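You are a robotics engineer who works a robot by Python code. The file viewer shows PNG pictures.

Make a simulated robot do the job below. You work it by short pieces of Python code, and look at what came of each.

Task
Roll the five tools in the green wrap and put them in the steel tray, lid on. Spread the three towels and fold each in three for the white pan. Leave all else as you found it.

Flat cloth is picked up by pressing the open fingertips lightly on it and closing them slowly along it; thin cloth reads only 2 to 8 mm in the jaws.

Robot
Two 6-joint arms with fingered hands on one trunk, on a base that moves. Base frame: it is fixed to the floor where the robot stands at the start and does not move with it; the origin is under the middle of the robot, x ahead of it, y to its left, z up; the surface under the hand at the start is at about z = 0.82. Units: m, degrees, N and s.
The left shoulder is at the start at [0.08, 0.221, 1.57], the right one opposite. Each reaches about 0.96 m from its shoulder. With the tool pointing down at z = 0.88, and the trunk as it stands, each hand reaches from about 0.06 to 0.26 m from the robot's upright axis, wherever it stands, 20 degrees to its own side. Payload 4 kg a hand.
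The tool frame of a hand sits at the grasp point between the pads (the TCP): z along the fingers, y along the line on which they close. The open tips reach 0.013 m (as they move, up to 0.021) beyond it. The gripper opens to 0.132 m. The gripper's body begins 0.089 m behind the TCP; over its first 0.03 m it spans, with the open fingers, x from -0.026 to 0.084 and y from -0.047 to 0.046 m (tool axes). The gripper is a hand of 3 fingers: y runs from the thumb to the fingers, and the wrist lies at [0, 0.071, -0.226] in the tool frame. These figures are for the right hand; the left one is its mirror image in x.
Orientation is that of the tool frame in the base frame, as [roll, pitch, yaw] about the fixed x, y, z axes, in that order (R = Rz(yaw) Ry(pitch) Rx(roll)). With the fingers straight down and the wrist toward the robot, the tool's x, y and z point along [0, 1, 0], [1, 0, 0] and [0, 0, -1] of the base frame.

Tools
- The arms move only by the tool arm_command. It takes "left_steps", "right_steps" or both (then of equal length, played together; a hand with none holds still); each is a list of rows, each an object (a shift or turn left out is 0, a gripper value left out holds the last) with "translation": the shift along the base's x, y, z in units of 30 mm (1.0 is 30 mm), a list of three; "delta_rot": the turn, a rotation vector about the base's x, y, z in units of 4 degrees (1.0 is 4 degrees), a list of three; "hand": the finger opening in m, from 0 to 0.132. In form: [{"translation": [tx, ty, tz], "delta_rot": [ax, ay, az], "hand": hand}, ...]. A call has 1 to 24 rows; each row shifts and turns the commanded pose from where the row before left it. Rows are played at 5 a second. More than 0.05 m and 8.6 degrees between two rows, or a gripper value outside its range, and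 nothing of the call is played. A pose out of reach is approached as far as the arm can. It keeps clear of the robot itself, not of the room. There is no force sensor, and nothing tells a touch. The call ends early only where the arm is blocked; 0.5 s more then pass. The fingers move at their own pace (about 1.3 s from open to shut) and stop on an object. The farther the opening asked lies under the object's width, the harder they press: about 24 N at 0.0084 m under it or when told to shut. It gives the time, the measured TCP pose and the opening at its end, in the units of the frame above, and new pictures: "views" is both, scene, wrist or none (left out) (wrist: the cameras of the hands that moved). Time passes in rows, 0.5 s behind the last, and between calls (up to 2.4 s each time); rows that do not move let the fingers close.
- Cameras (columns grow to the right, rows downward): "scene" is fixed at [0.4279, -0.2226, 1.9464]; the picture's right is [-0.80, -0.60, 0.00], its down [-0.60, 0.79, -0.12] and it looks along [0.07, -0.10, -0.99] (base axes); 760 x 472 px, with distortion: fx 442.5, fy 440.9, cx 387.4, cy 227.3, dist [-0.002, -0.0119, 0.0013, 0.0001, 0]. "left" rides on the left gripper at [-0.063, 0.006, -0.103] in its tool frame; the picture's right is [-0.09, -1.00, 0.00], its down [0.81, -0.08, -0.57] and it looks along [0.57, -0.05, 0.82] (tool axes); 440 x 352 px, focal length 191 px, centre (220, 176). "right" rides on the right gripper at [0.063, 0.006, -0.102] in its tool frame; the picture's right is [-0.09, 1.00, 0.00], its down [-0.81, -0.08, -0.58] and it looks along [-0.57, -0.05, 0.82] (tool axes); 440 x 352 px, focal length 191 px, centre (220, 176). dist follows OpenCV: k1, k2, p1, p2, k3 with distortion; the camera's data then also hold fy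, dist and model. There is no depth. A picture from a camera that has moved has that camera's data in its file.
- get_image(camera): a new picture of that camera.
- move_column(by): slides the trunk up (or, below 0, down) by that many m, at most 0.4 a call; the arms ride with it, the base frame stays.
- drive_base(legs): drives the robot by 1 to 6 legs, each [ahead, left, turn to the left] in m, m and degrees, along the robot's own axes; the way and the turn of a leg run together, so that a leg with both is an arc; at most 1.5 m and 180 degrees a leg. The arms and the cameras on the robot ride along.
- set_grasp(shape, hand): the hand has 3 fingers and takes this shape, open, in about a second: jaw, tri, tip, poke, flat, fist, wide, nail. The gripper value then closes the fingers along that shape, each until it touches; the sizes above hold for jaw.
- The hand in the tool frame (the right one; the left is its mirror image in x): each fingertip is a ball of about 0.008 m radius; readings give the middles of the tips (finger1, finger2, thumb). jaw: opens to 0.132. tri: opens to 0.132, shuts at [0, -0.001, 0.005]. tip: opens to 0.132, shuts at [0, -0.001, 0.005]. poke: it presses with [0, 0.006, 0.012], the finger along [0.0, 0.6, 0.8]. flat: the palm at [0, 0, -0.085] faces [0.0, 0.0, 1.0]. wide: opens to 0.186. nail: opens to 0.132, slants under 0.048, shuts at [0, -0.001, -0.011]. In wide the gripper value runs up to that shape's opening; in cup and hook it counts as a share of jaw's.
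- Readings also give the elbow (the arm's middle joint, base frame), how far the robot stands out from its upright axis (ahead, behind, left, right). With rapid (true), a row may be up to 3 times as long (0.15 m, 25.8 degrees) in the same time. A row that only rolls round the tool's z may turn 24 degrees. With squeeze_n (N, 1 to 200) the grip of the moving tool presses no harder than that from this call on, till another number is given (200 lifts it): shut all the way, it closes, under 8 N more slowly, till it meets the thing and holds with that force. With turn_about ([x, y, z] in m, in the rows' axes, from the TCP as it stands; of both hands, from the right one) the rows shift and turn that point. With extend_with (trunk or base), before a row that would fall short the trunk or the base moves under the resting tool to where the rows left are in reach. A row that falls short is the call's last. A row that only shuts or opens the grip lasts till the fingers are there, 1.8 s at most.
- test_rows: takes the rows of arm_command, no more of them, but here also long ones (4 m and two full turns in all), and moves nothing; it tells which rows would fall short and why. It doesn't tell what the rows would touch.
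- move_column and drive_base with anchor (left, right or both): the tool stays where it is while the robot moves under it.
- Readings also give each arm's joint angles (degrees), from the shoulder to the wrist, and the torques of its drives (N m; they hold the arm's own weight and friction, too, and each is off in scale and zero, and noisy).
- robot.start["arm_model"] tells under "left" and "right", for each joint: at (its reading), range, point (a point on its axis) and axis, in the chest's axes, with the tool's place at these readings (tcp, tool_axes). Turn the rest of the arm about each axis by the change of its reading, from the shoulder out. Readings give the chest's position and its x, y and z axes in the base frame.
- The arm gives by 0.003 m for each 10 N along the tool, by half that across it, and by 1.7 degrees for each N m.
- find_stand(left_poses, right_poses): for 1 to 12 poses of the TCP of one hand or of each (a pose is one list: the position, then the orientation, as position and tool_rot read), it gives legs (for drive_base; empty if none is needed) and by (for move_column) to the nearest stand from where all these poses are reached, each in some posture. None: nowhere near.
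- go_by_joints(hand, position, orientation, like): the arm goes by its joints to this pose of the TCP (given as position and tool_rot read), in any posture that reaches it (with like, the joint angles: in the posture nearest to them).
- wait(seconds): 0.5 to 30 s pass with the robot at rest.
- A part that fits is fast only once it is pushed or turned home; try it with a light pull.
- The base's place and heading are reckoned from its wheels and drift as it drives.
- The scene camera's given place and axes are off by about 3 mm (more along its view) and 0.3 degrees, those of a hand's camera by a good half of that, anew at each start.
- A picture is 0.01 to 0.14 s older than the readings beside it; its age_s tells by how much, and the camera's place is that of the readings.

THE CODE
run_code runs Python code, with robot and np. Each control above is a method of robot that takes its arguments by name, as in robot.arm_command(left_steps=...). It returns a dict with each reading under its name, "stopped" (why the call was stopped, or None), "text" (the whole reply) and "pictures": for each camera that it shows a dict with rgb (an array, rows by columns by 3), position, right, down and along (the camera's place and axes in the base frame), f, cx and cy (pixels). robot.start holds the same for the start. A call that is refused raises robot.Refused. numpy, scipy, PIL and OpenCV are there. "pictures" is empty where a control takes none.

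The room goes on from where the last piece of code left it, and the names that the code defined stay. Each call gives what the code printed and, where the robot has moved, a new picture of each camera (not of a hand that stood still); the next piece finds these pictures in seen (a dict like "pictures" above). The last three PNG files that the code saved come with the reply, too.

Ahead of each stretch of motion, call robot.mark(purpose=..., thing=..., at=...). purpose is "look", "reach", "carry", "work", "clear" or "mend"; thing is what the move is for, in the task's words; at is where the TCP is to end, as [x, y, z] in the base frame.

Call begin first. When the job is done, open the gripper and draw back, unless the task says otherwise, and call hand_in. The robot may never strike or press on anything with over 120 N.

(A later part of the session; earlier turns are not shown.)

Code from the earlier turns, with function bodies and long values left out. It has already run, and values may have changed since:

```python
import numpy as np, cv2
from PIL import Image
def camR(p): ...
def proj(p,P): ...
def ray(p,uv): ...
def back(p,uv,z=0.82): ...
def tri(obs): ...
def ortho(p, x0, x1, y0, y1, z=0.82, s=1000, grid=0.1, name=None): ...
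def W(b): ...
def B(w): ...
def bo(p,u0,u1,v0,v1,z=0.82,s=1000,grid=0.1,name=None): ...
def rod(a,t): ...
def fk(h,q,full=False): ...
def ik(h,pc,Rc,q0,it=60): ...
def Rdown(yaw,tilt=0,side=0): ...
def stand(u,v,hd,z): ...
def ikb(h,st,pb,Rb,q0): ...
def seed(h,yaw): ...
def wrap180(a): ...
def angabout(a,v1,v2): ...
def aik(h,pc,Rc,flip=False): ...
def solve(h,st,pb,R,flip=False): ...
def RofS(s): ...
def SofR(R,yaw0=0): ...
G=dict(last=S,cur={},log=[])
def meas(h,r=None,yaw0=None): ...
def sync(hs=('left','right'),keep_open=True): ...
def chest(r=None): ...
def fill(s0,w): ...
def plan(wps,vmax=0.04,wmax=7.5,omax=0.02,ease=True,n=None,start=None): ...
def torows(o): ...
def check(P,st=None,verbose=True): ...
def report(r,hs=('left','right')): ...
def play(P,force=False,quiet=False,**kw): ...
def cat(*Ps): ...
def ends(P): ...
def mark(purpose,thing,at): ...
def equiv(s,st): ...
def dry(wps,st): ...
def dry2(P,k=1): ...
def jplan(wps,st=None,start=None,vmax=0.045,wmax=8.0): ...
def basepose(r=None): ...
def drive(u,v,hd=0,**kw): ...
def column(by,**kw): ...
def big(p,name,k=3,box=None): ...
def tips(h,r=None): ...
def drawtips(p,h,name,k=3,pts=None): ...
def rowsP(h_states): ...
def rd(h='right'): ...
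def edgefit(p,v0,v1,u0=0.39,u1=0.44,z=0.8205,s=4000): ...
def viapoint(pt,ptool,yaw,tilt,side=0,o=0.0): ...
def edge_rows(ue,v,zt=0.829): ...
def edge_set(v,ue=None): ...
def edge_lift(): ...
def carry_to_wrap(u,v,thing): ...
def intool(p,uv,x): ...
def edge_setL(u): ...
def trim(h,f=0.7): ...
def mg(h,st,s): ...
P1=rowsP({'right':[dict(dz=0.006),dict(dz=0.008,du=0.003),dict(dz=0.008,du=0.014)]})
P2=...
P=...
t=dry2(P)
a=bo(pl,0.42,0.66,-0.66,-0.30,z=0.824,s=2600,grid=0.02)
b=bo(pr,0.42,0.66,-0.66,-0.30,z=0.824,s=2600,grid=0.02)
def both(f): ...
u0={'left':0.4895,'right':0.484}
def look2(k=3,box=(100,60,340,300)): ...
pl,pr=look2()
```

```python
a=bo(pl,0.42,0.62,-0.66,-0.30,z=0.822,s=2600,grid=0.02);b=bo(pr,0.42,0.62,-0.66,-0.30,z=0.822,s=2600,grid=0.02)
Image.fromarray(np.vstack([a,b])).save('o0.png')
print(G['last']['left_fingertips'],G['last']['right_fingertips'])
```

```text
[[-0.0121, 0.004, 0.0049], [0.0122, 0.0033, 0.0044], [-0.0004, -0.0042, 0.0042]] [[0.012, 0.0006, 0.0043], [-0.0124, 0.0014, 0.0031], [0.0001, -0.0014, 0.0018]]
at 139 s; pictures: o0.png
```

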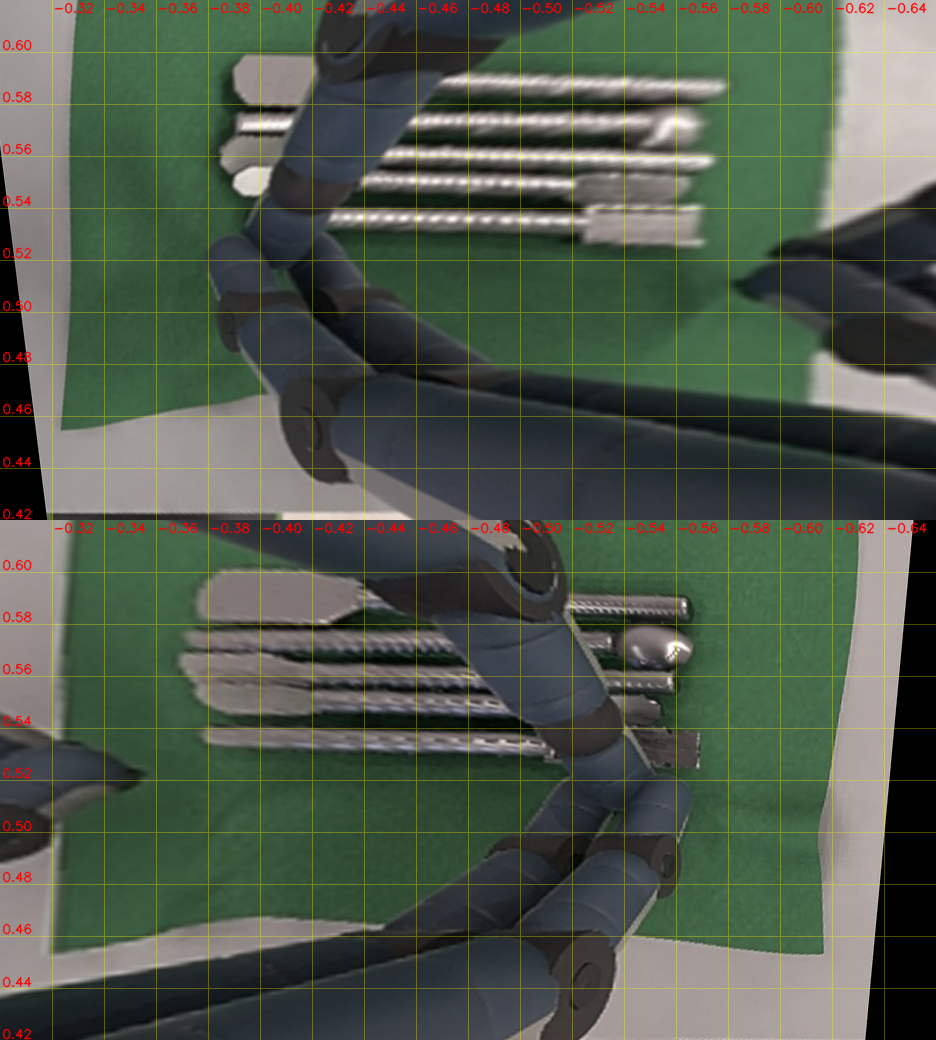

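```python
mark('mend','green wrap',[0.4925,-0.562,0.831])
u0={'left':0.4995,'right':0.4925}
play(rowsP(both(lambda h:[dict(u=u0[h]+0.008,o=0.02),dict(u=u0[h],z=0.85,o=0.034),dict(z=0.839),dict(z=0.8305)])),quiet=True,squeeze_n=24);rd('left');rd()
mark('work','green wrap',[0.62,-0.562,0.842])
play(rowsP(both(lambda h:[dict(o=o,du=0.002) for o in(0.03,0.026,0.022,0.018,0.014,0.010,0.005,0.0)]+[{}])),quiet=True);rd('left');rd()
pl,pr=look2(4,(130,80,310,260))
```

```text
left t 140.8 tcp [ 0.4974 -0.389   0.8355] err [-2.1 -0.9  5. ] open 0.0339 tips z [0.8299 0.8298 0.8321] y [0.0237, 0.0237, -0.0259] tq 2.58 3.19
right t 140.8 tcp [ 0.4914 -0.5617  0.8352] err [-1.1 -0.4  4.7] open 0.034 tips z [0.8306 0.8299 0.8317] y [0.024, 0.024, -0.026] tq 2.6 3.1
left t 143.0 tcp [ 0.5158 -0.3882  0.8323] err [ 0.3 -0.1  1.8] open 0.0085 tips z [0.8287 0.8304 0.833 ] y [0.0059, 0.0059, -0.0028] tq 4.39 5.53
right t 143.0 tcp [ 0.5081 -0.5616  0.8335] err [-0.4 -0.4  3. ] open 0.009 tips z [0.8303 0.8312 0.8344] y [0.0067, 0.0059, -0.0031] tq 4.88 5.93
at 143 s; pictures: scene, right, left, lr.png
```

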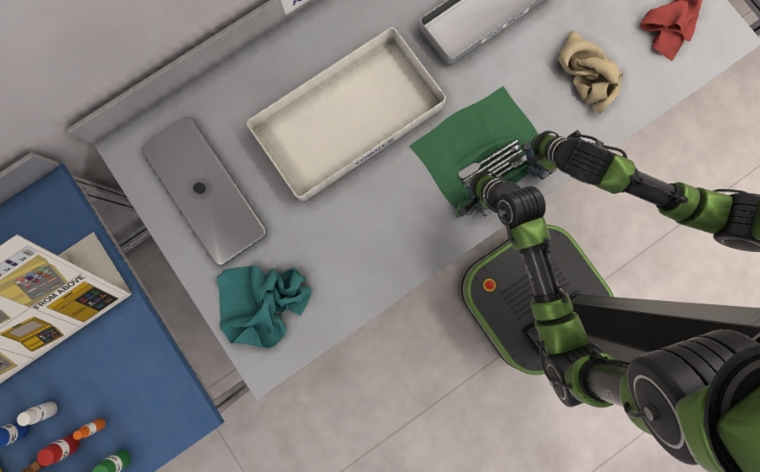

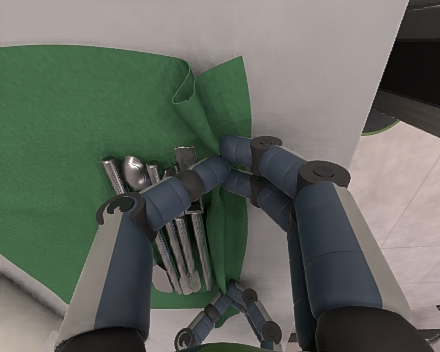

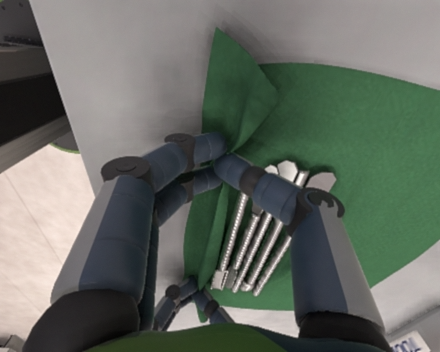

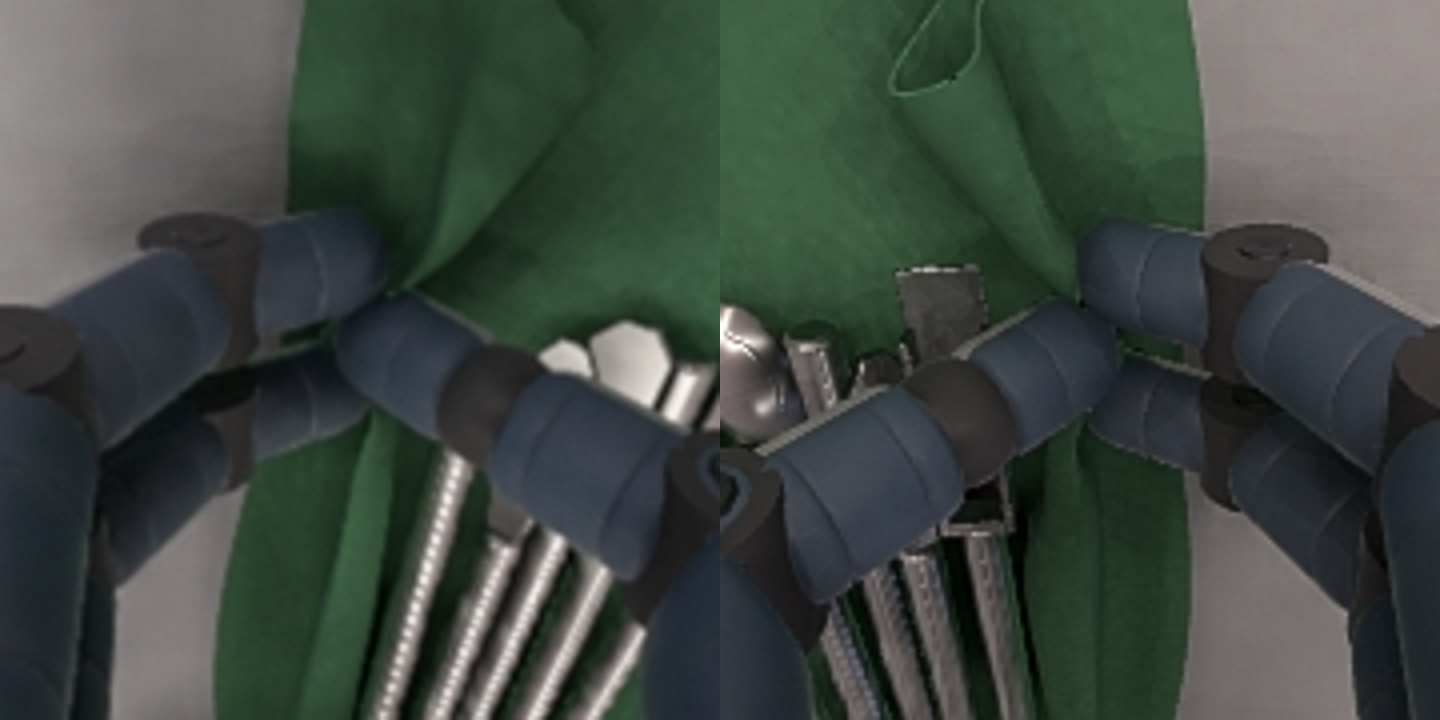

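```python
mark('work','green wrap',[0.562,-0.562,0.853])
P=plan({'left':[dict(u=0.521,z=0.85,tilt=-4),dict(u=0.54,z=0.86,tilt=-14),dict(u=0.565,z=0.854,tilt=-25,yaw=-176)],
        'right':[dict(u=0.516,z=0.85,tilt=-4),dict(u=0.537,z=0.86,tilt=-14),dict(u=0.562,z=0.854,tilt=-25)]},vmax=0.01,wmax=4)
t=dry2(P);print(t)
assert 'every row' in t
play(P,quiet=True);rd('left');rd()
pl,pr=look2(2,(40,0,400,352))
```

```text
every row is in reach
left t 145.5 tcp [ 0.5633 -0.3876  0.854 ] err [-1.7  0.5  0. ] open 0.0066 tips z [0.8533 0.8536 0.8523] y [0.0059, 0.0063, -0.0026] tq 12.32 6.33
right t 145.5 tcp [ 0.5611 -0.5614  0.8546] err [-0.9 -0.2  0.6] open 0.0085 tips z [0.8542 0.855  0.8541] y [0.0057, 0.0059, -0.0031] tq 10.47 6.88
at 145 s; pictures: scene, right, left, lr.png
```

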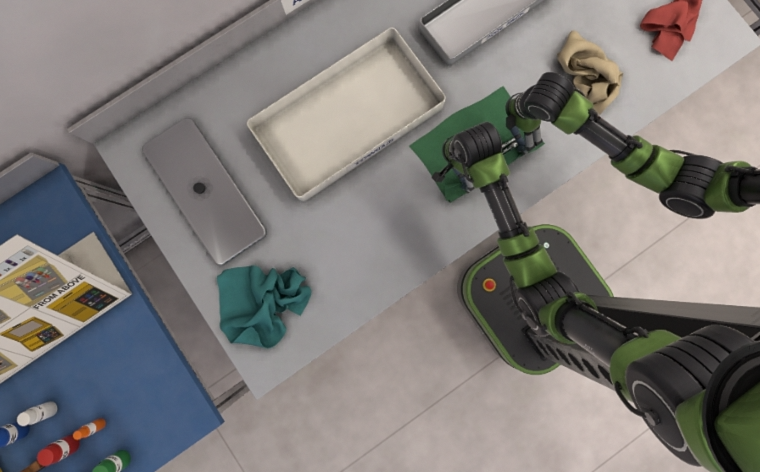

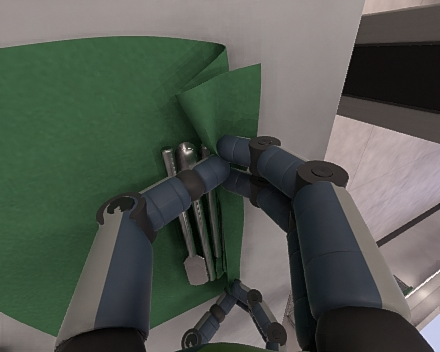

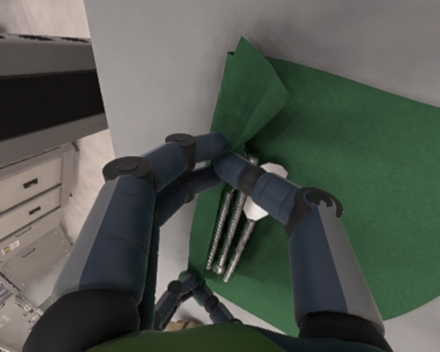

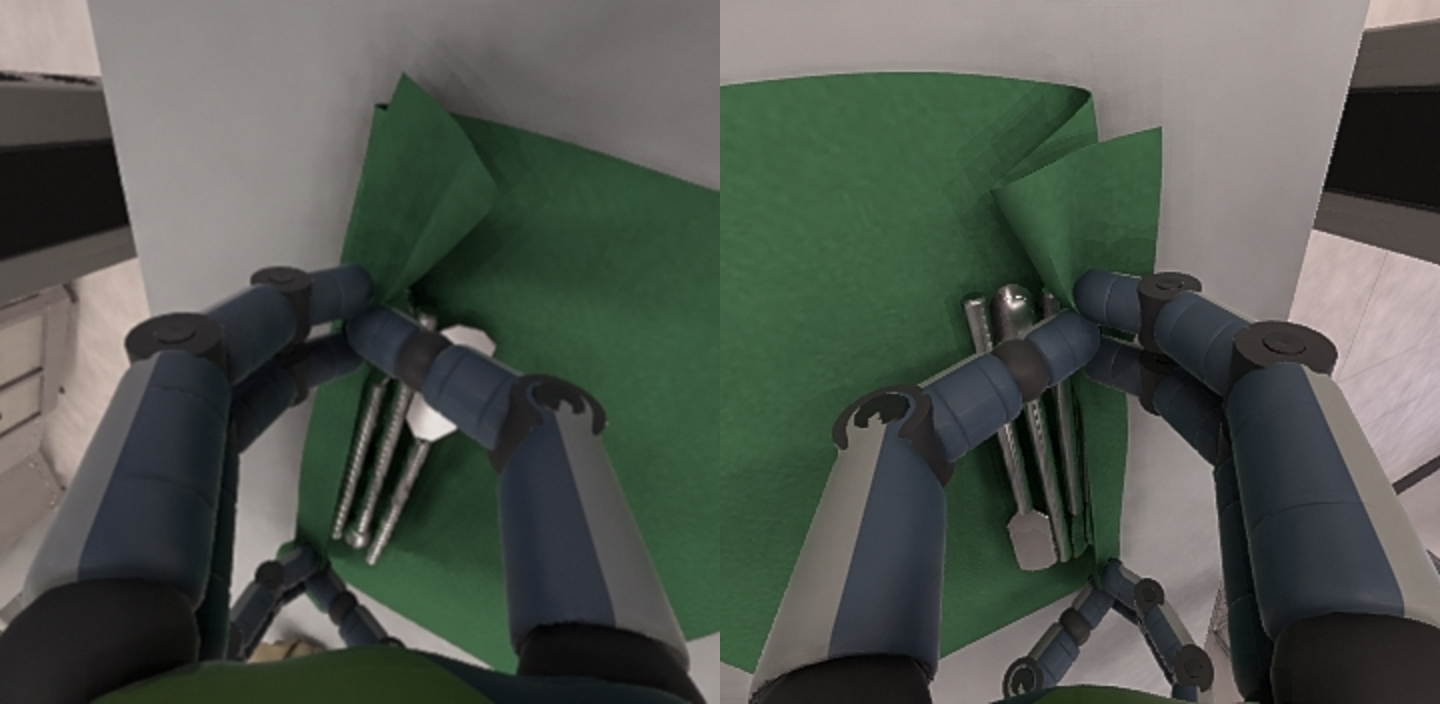

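```python
a=bo(pl,0.48,0.76,-0.66,-0.28,z=0.826,s=2200,grid=0.02);b=bo(pr,0.48,0.76,-0.66,-0.28,z=0.826,s=2200,grid=0.02)
Image.fromarray(np.vstack([a,b])).save('o0.png')
big(pr,'r0.png',5,(130,30,300,320));big(pl,'l0.png',5,(150,20,320,310))
```

```text
at 145 s; pictures: o0.png, r0.png, l0.png
```

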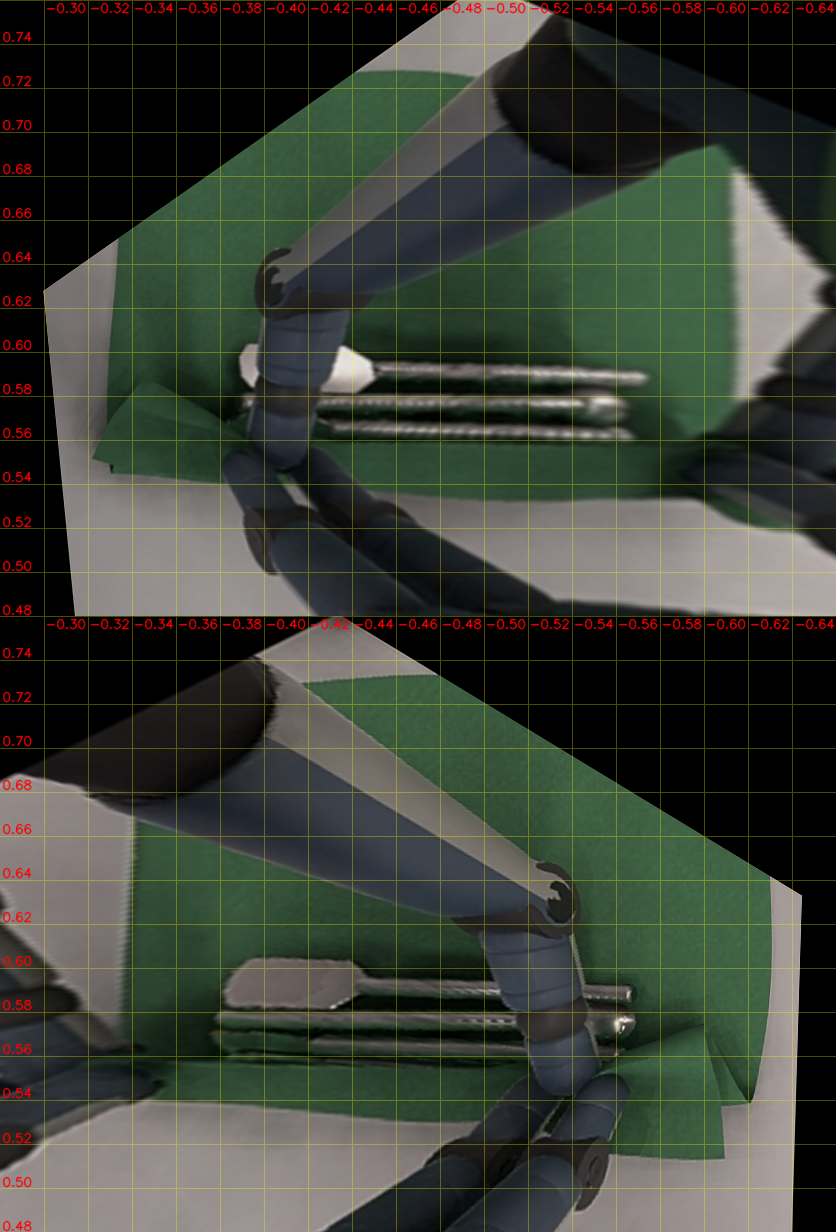

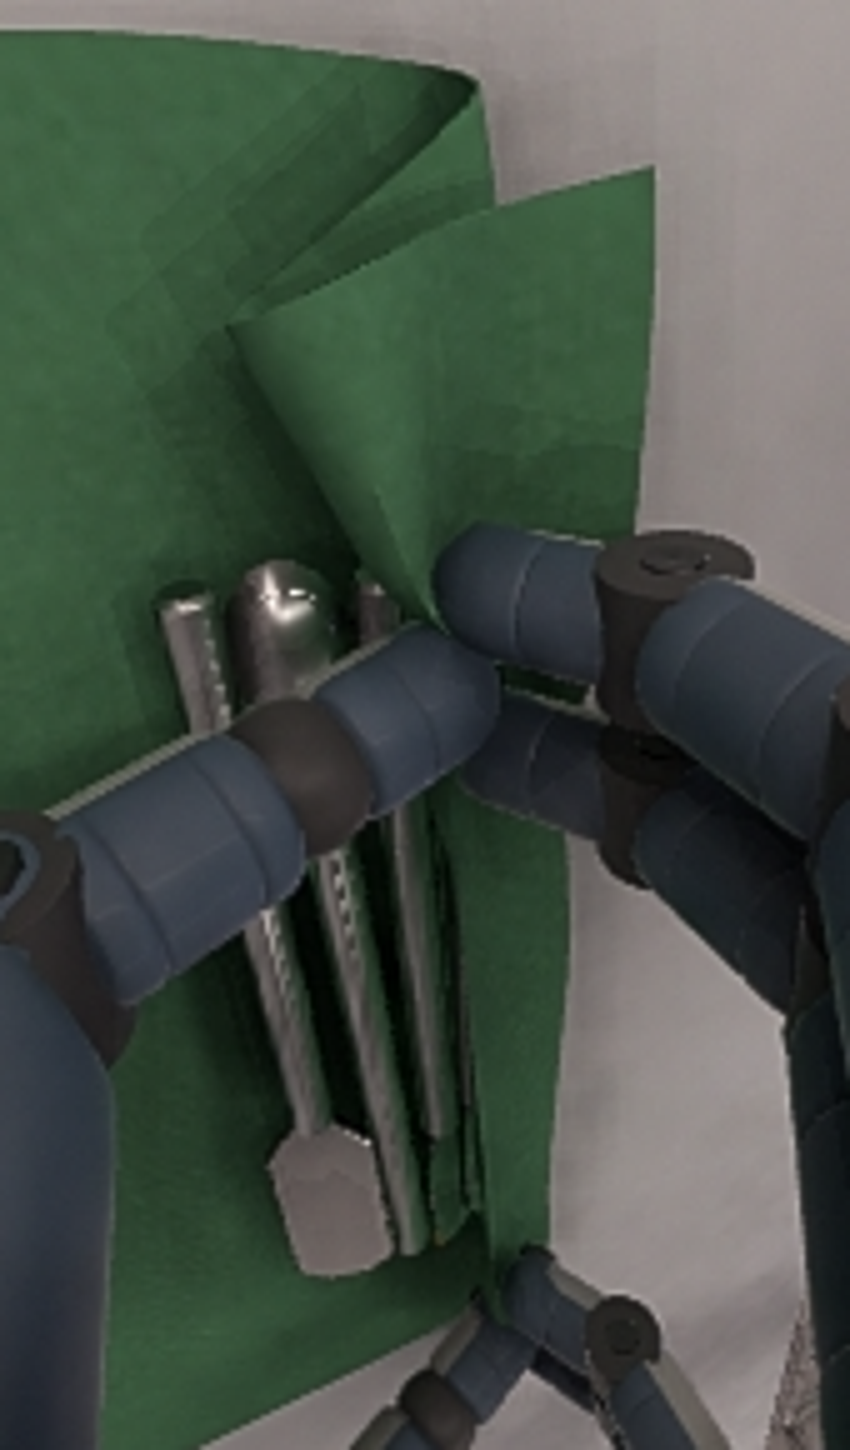

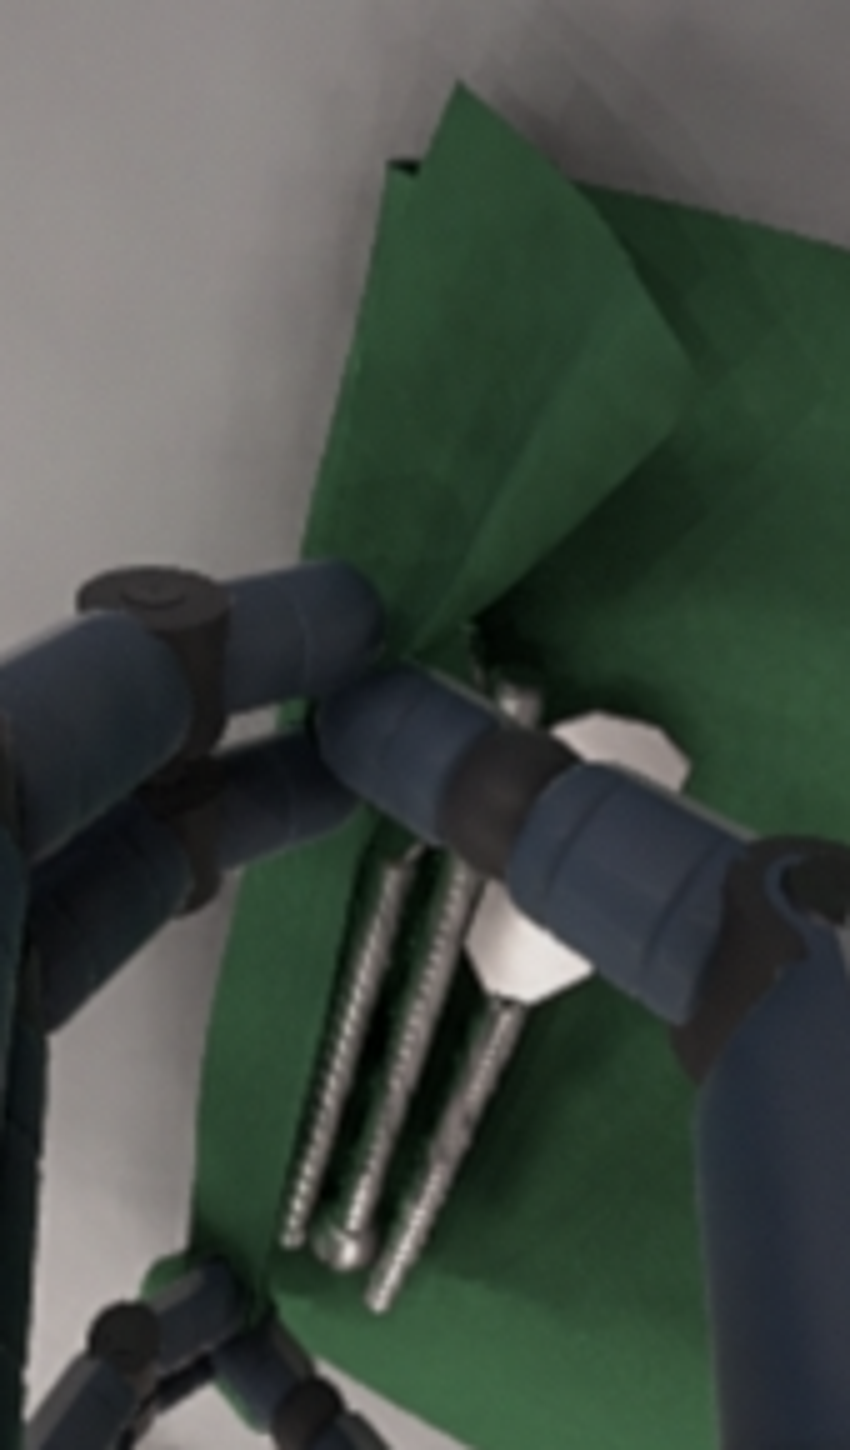

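```python
mark('work','green wrap',[0.61,-0.562,0.848])
P=plan({'left':[dict(u=0.592,z=0.856),dict(u=0.613,z=0.849,yaw=-175)],'right':[dict(u=0.589,z=0.856),dict(u=0.61,z=0.849)]},vmax=0.01,wmax=4)
play(P,quiet=True);rd('left');rd()
pl,pr=look2(2,(40,0,400,352))
a=bo(pl,0.50,0.76,-0.66,-0.28,z=0.826,s=2200,grid=0.02);b=bo(pr,0.50,0.76,-0.66,-0.28,z=0.826,s=2200,grid=0.02)
Image.fromarray(np.vstack([a,b])).save('o0.png')
```

```text
left t 147.2 tcp [ 0.6113 -0.3892  0.8483] err [-1.7 -1.1 -0.7] open 0.0066 tips z [0.8476 0.8479 0.8466] y [0.0059, 0.0063, -0.0026] tq 14.33 5.63
right t 147.2 tcp [ 0.6087 -0.5626  0.8487] err [-1.3 -1.3 -0.3] open 0.0085 tips z [0.8483 0.8491 0.8482] y [0.0057, 0.0059, -0.0031] tq 12.15 6.72
at 147 s; pictures: scene, right, left, lr.png, o0.png
```

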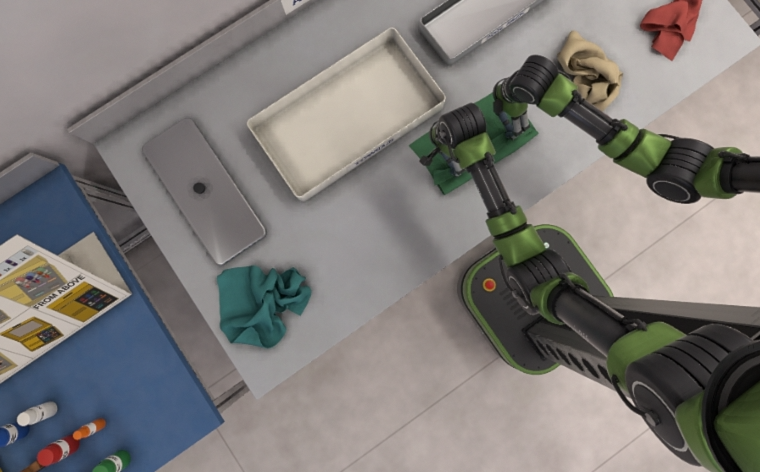

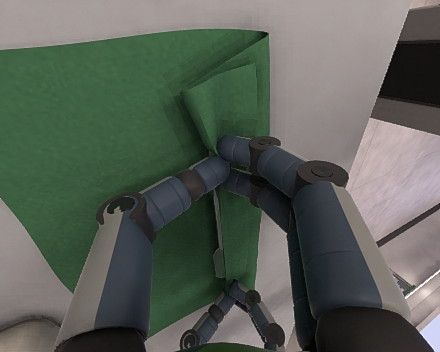

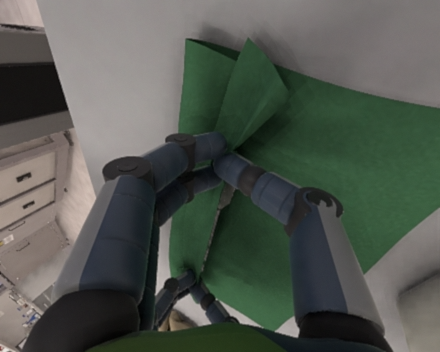

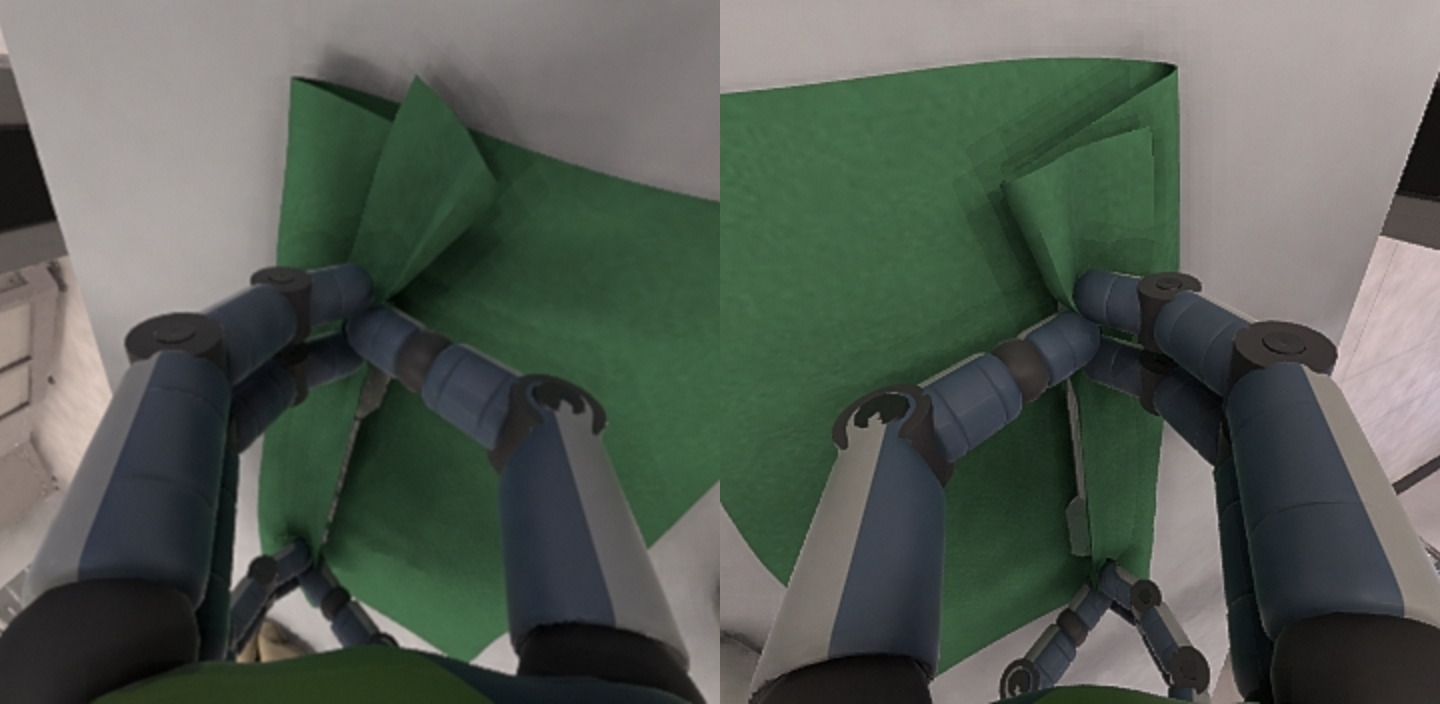

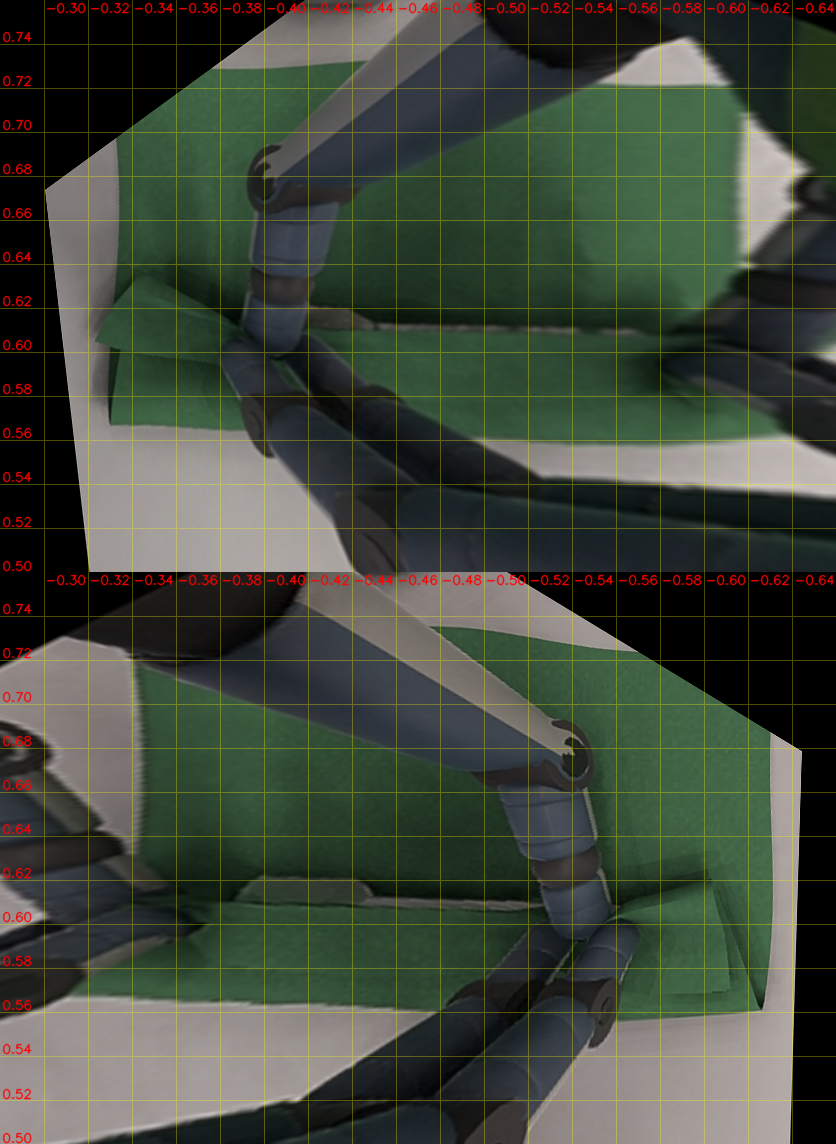

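```python
mark('clear','green wrap',[0.605,-0.55,0.885])
play(rowsP(both(lambda h:[dict(o=0.015,du=0.003),dict(o=0.035,dz=0.008,du=0.003),dict(o=0.055,dz=0.015,tilt=-18),dict(o=0.07,dz=0.012,tilt=-11,du=-0.005)])),quiet=True)
def lookw(u0=0.50,u1=0.76,z=0.828):
    pl,pr=look2(2,(40,0,400,352))
    a=bo(pl,u0,u1,-0.66,-0.28,z=z,s=2200,grid=0.02);b=bo(pr,u0,u1,-0.66,-0.28,z=z,s=2200,grid=0.02)
    Image.fromarray(np.vstack([a,b])).save('o0.png');return pl,pr
pl,pr=lookw()
```

```text
at 150 s; pictures: scene, right, left, lr.png, o0.png
```

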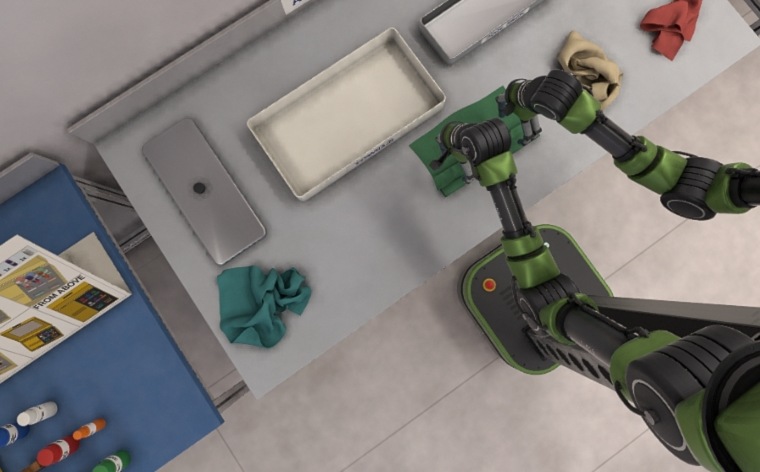

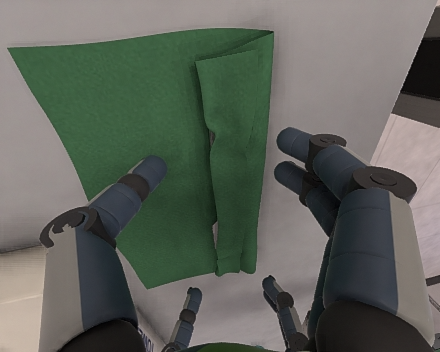

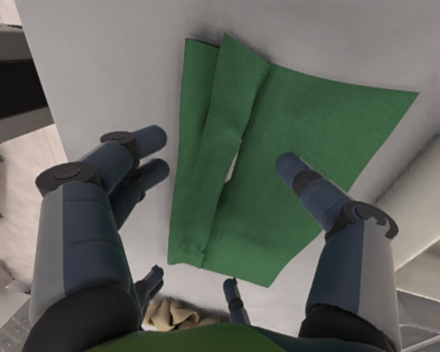

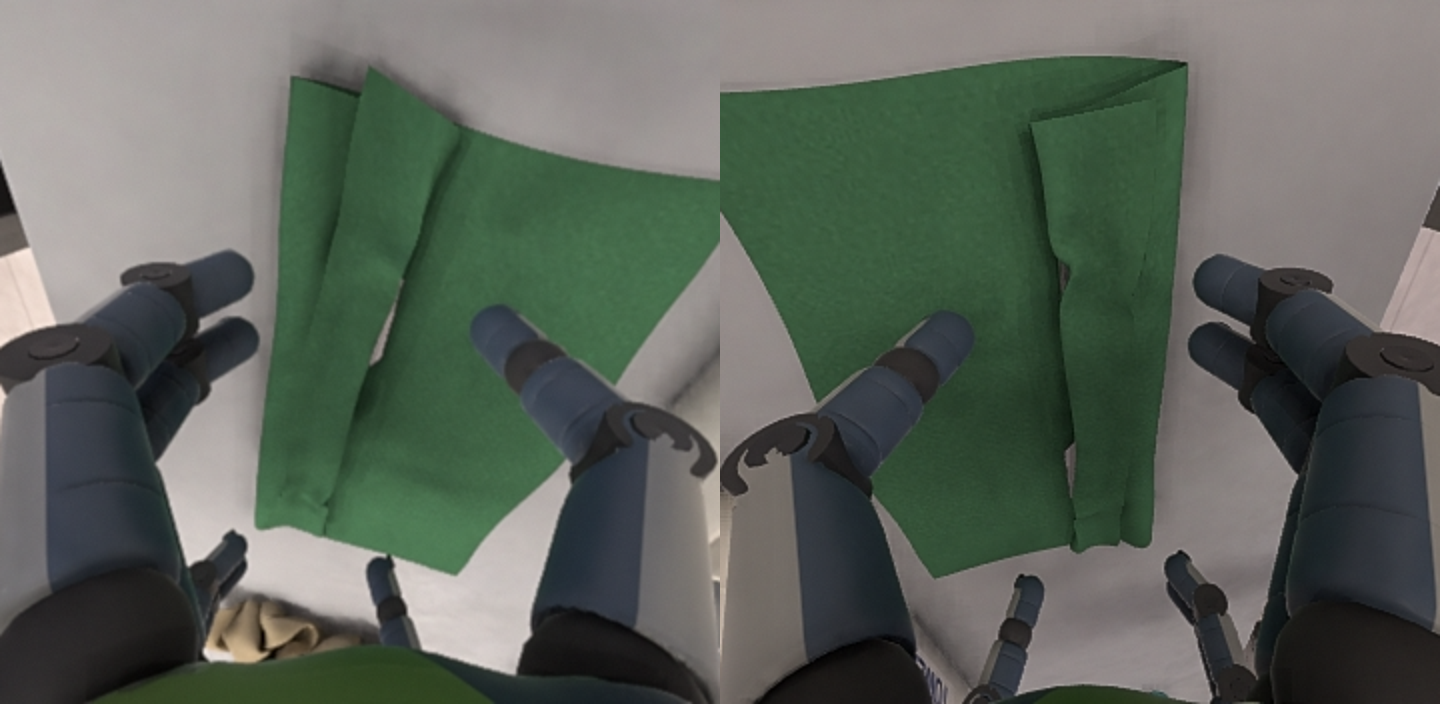

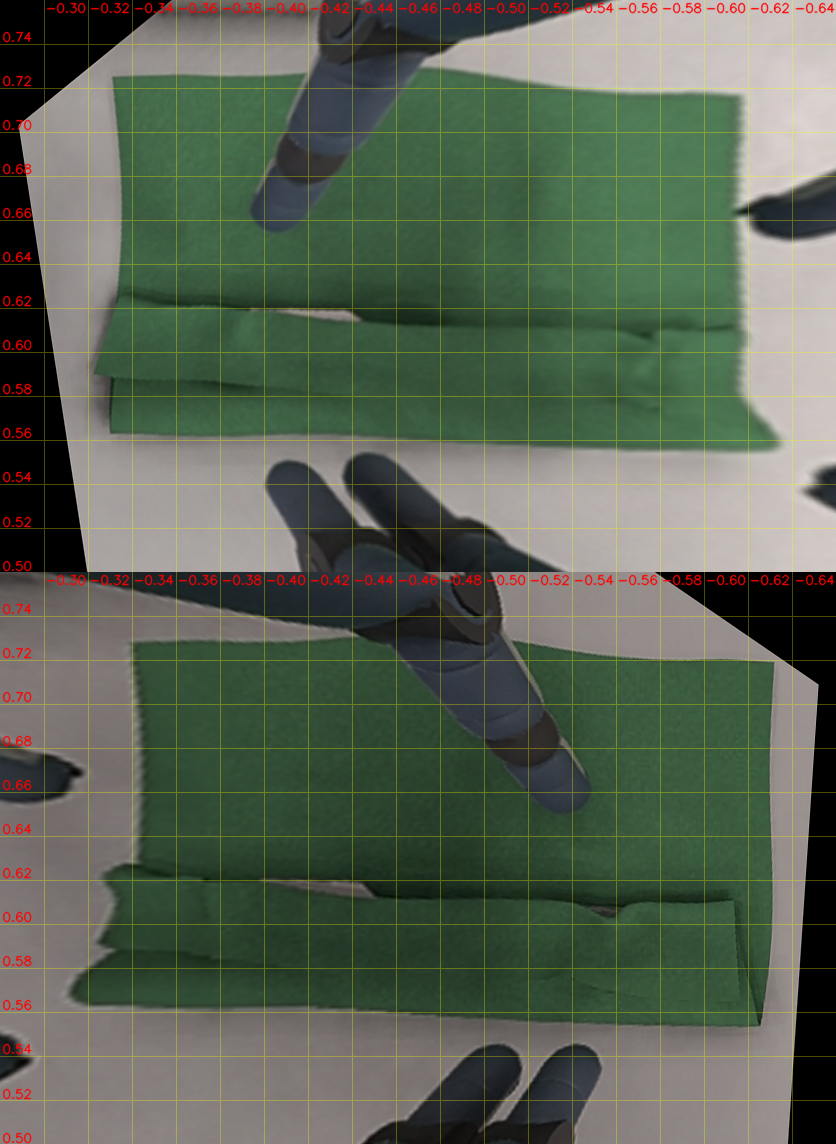

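```python
trim('left',0.6);trim('right',0.6)
mark('reach','green wrap',[0.586,-0.548,0.836])
uu={'left':0.593,'right':0.586};vv={'left':-0.408,'right':-0.548};yy={'left':-178,'right':180}
P=plan(both(lambda h:[dict(u=uu[h],v=vv[h],z=0.856,tilt=0,yaw=yy[h],o=0.074),dict(z=0.836)]),vmax=[0.02,0.01])
t=dry2(P);print(t)
assert 'every row' in t
play(P,quiet=True,squeeze_n=10);rd('left');rd()
mark('work','green wrap',[0.596,-0.548,0.836])
play(rowsP(both(lambda h:[dict(o=o,du=0.002) for o in(0.064,0.054,0.046,0.038,0.03,0.022)]+[{}])),quiet=True);rd('left');rd()
pl,pr=lookw()
```

```text
every row is in reach
left t 152.1 tcp [ 0.5934 -0.4077  0.8336] err [ 0.4  0.3 -2.4] open 0.0732 tips z [0.8285 0.8281 0.829 ] y [0.0438, 0.0436, -0.046] tq 10.29 6.54
right t 152.1 tcp [ 0.5863 -0.5475  0.8369] err [0.3 0.5 0.9] open 0.0729 tips z [0.8307 0.8315 0.8332] y [0.0441, 0.044, -0.045] tq 7.7 7.96
left t 154.2 tcp [ 0.6049 -0.408   0.8358] err [-0.1  0.  -0.2] open 0.0308 tips z [0.832  0.8313 0.8332] y [0.0212, 0.0236, -0.0213] tq 8.74 6.05
right t 154.2 tcp [ 0.5972 -0.5468  0.8383] err [-0.8  1.2  2.3] open 0.0298 tips z [0.8351 0.8329 0.8357] y [0.0231, 0.022, -0.0198] tq 7.29 6.25
at 155 s; pictures: scene, right, left, lr.png, o0.png
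```

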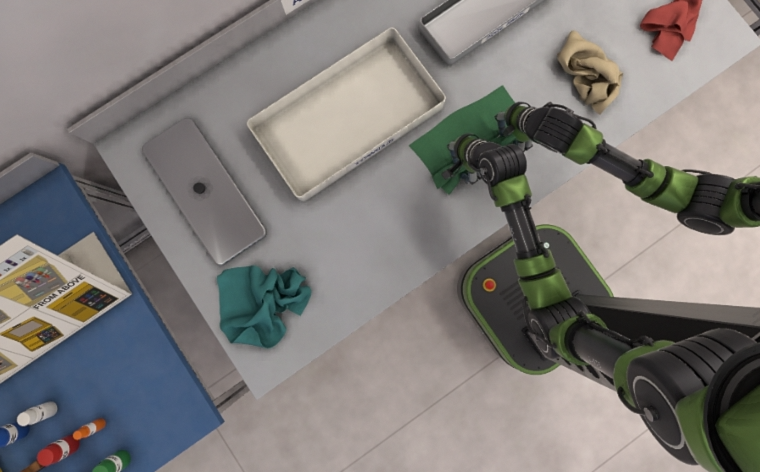

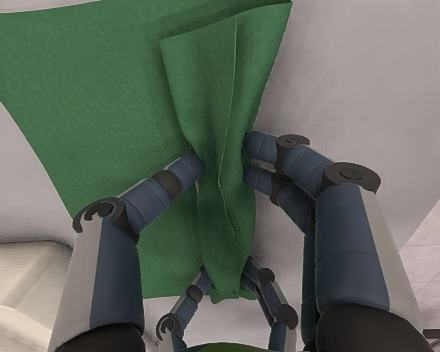

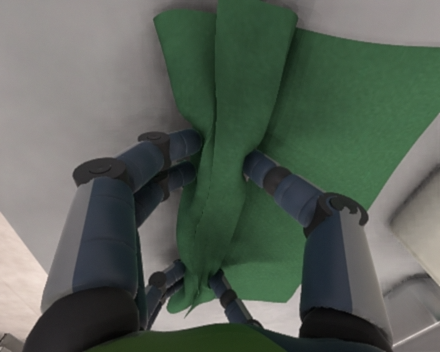

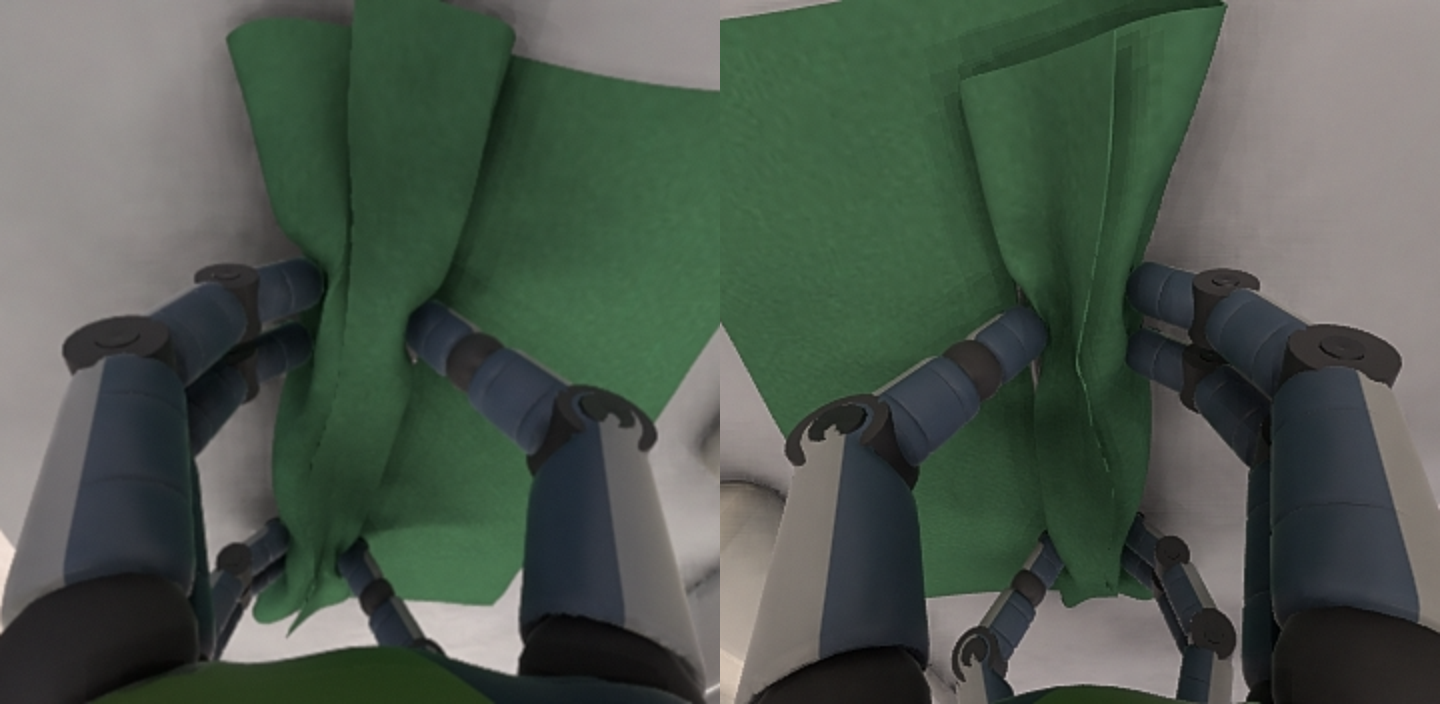

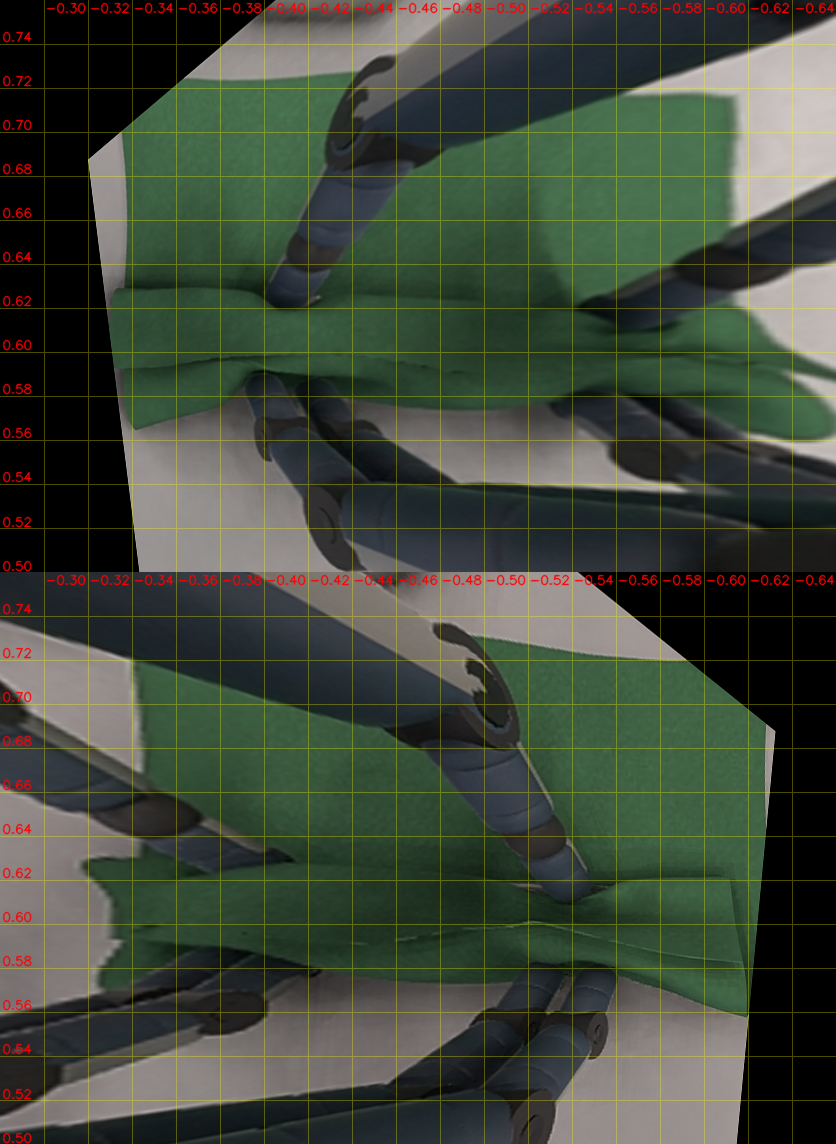

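```python
def byfingers(h,u,z,tilt,o,yaw=None,v=None):
    c=G['cur'][h]; yaw=c[3] if yaw is None else yaw
    return viapoint([u,c[1] if v is None else v,z],[0,o/2+0.0085,0.005],yaw,tilt,0,o)
def bythumb(h,u,z,tilt,o,yaw=None,v=None):
    c=G['cur'][h]; yaw=c[3] if yaw is None else yaw
    return viapoint([u,c[1] if v is None else v,z],[0,-o/2-0.009,0.0043],yaw,tilt,0,o)
mark('clear','green wrap',[0.6,-0.548,0.868])
fu={'left':0.582,'right':0.575}
play(rowsP(both(lambda h:[byfingers(h,fu[h],0.834,3,0.036),byfingers(h,fu[h],0.838,9,0.046),byfingers(h,fu[h]-0.003,0.847,15,0.05),byfingers(h,fu[h]-0.006,0.857,20,0.05)])),quiet=True)
pl,pr=lookw(z=0.834)
```

```text
at 158 s; pictures: scene, right, left, lr.png, o0.png
```

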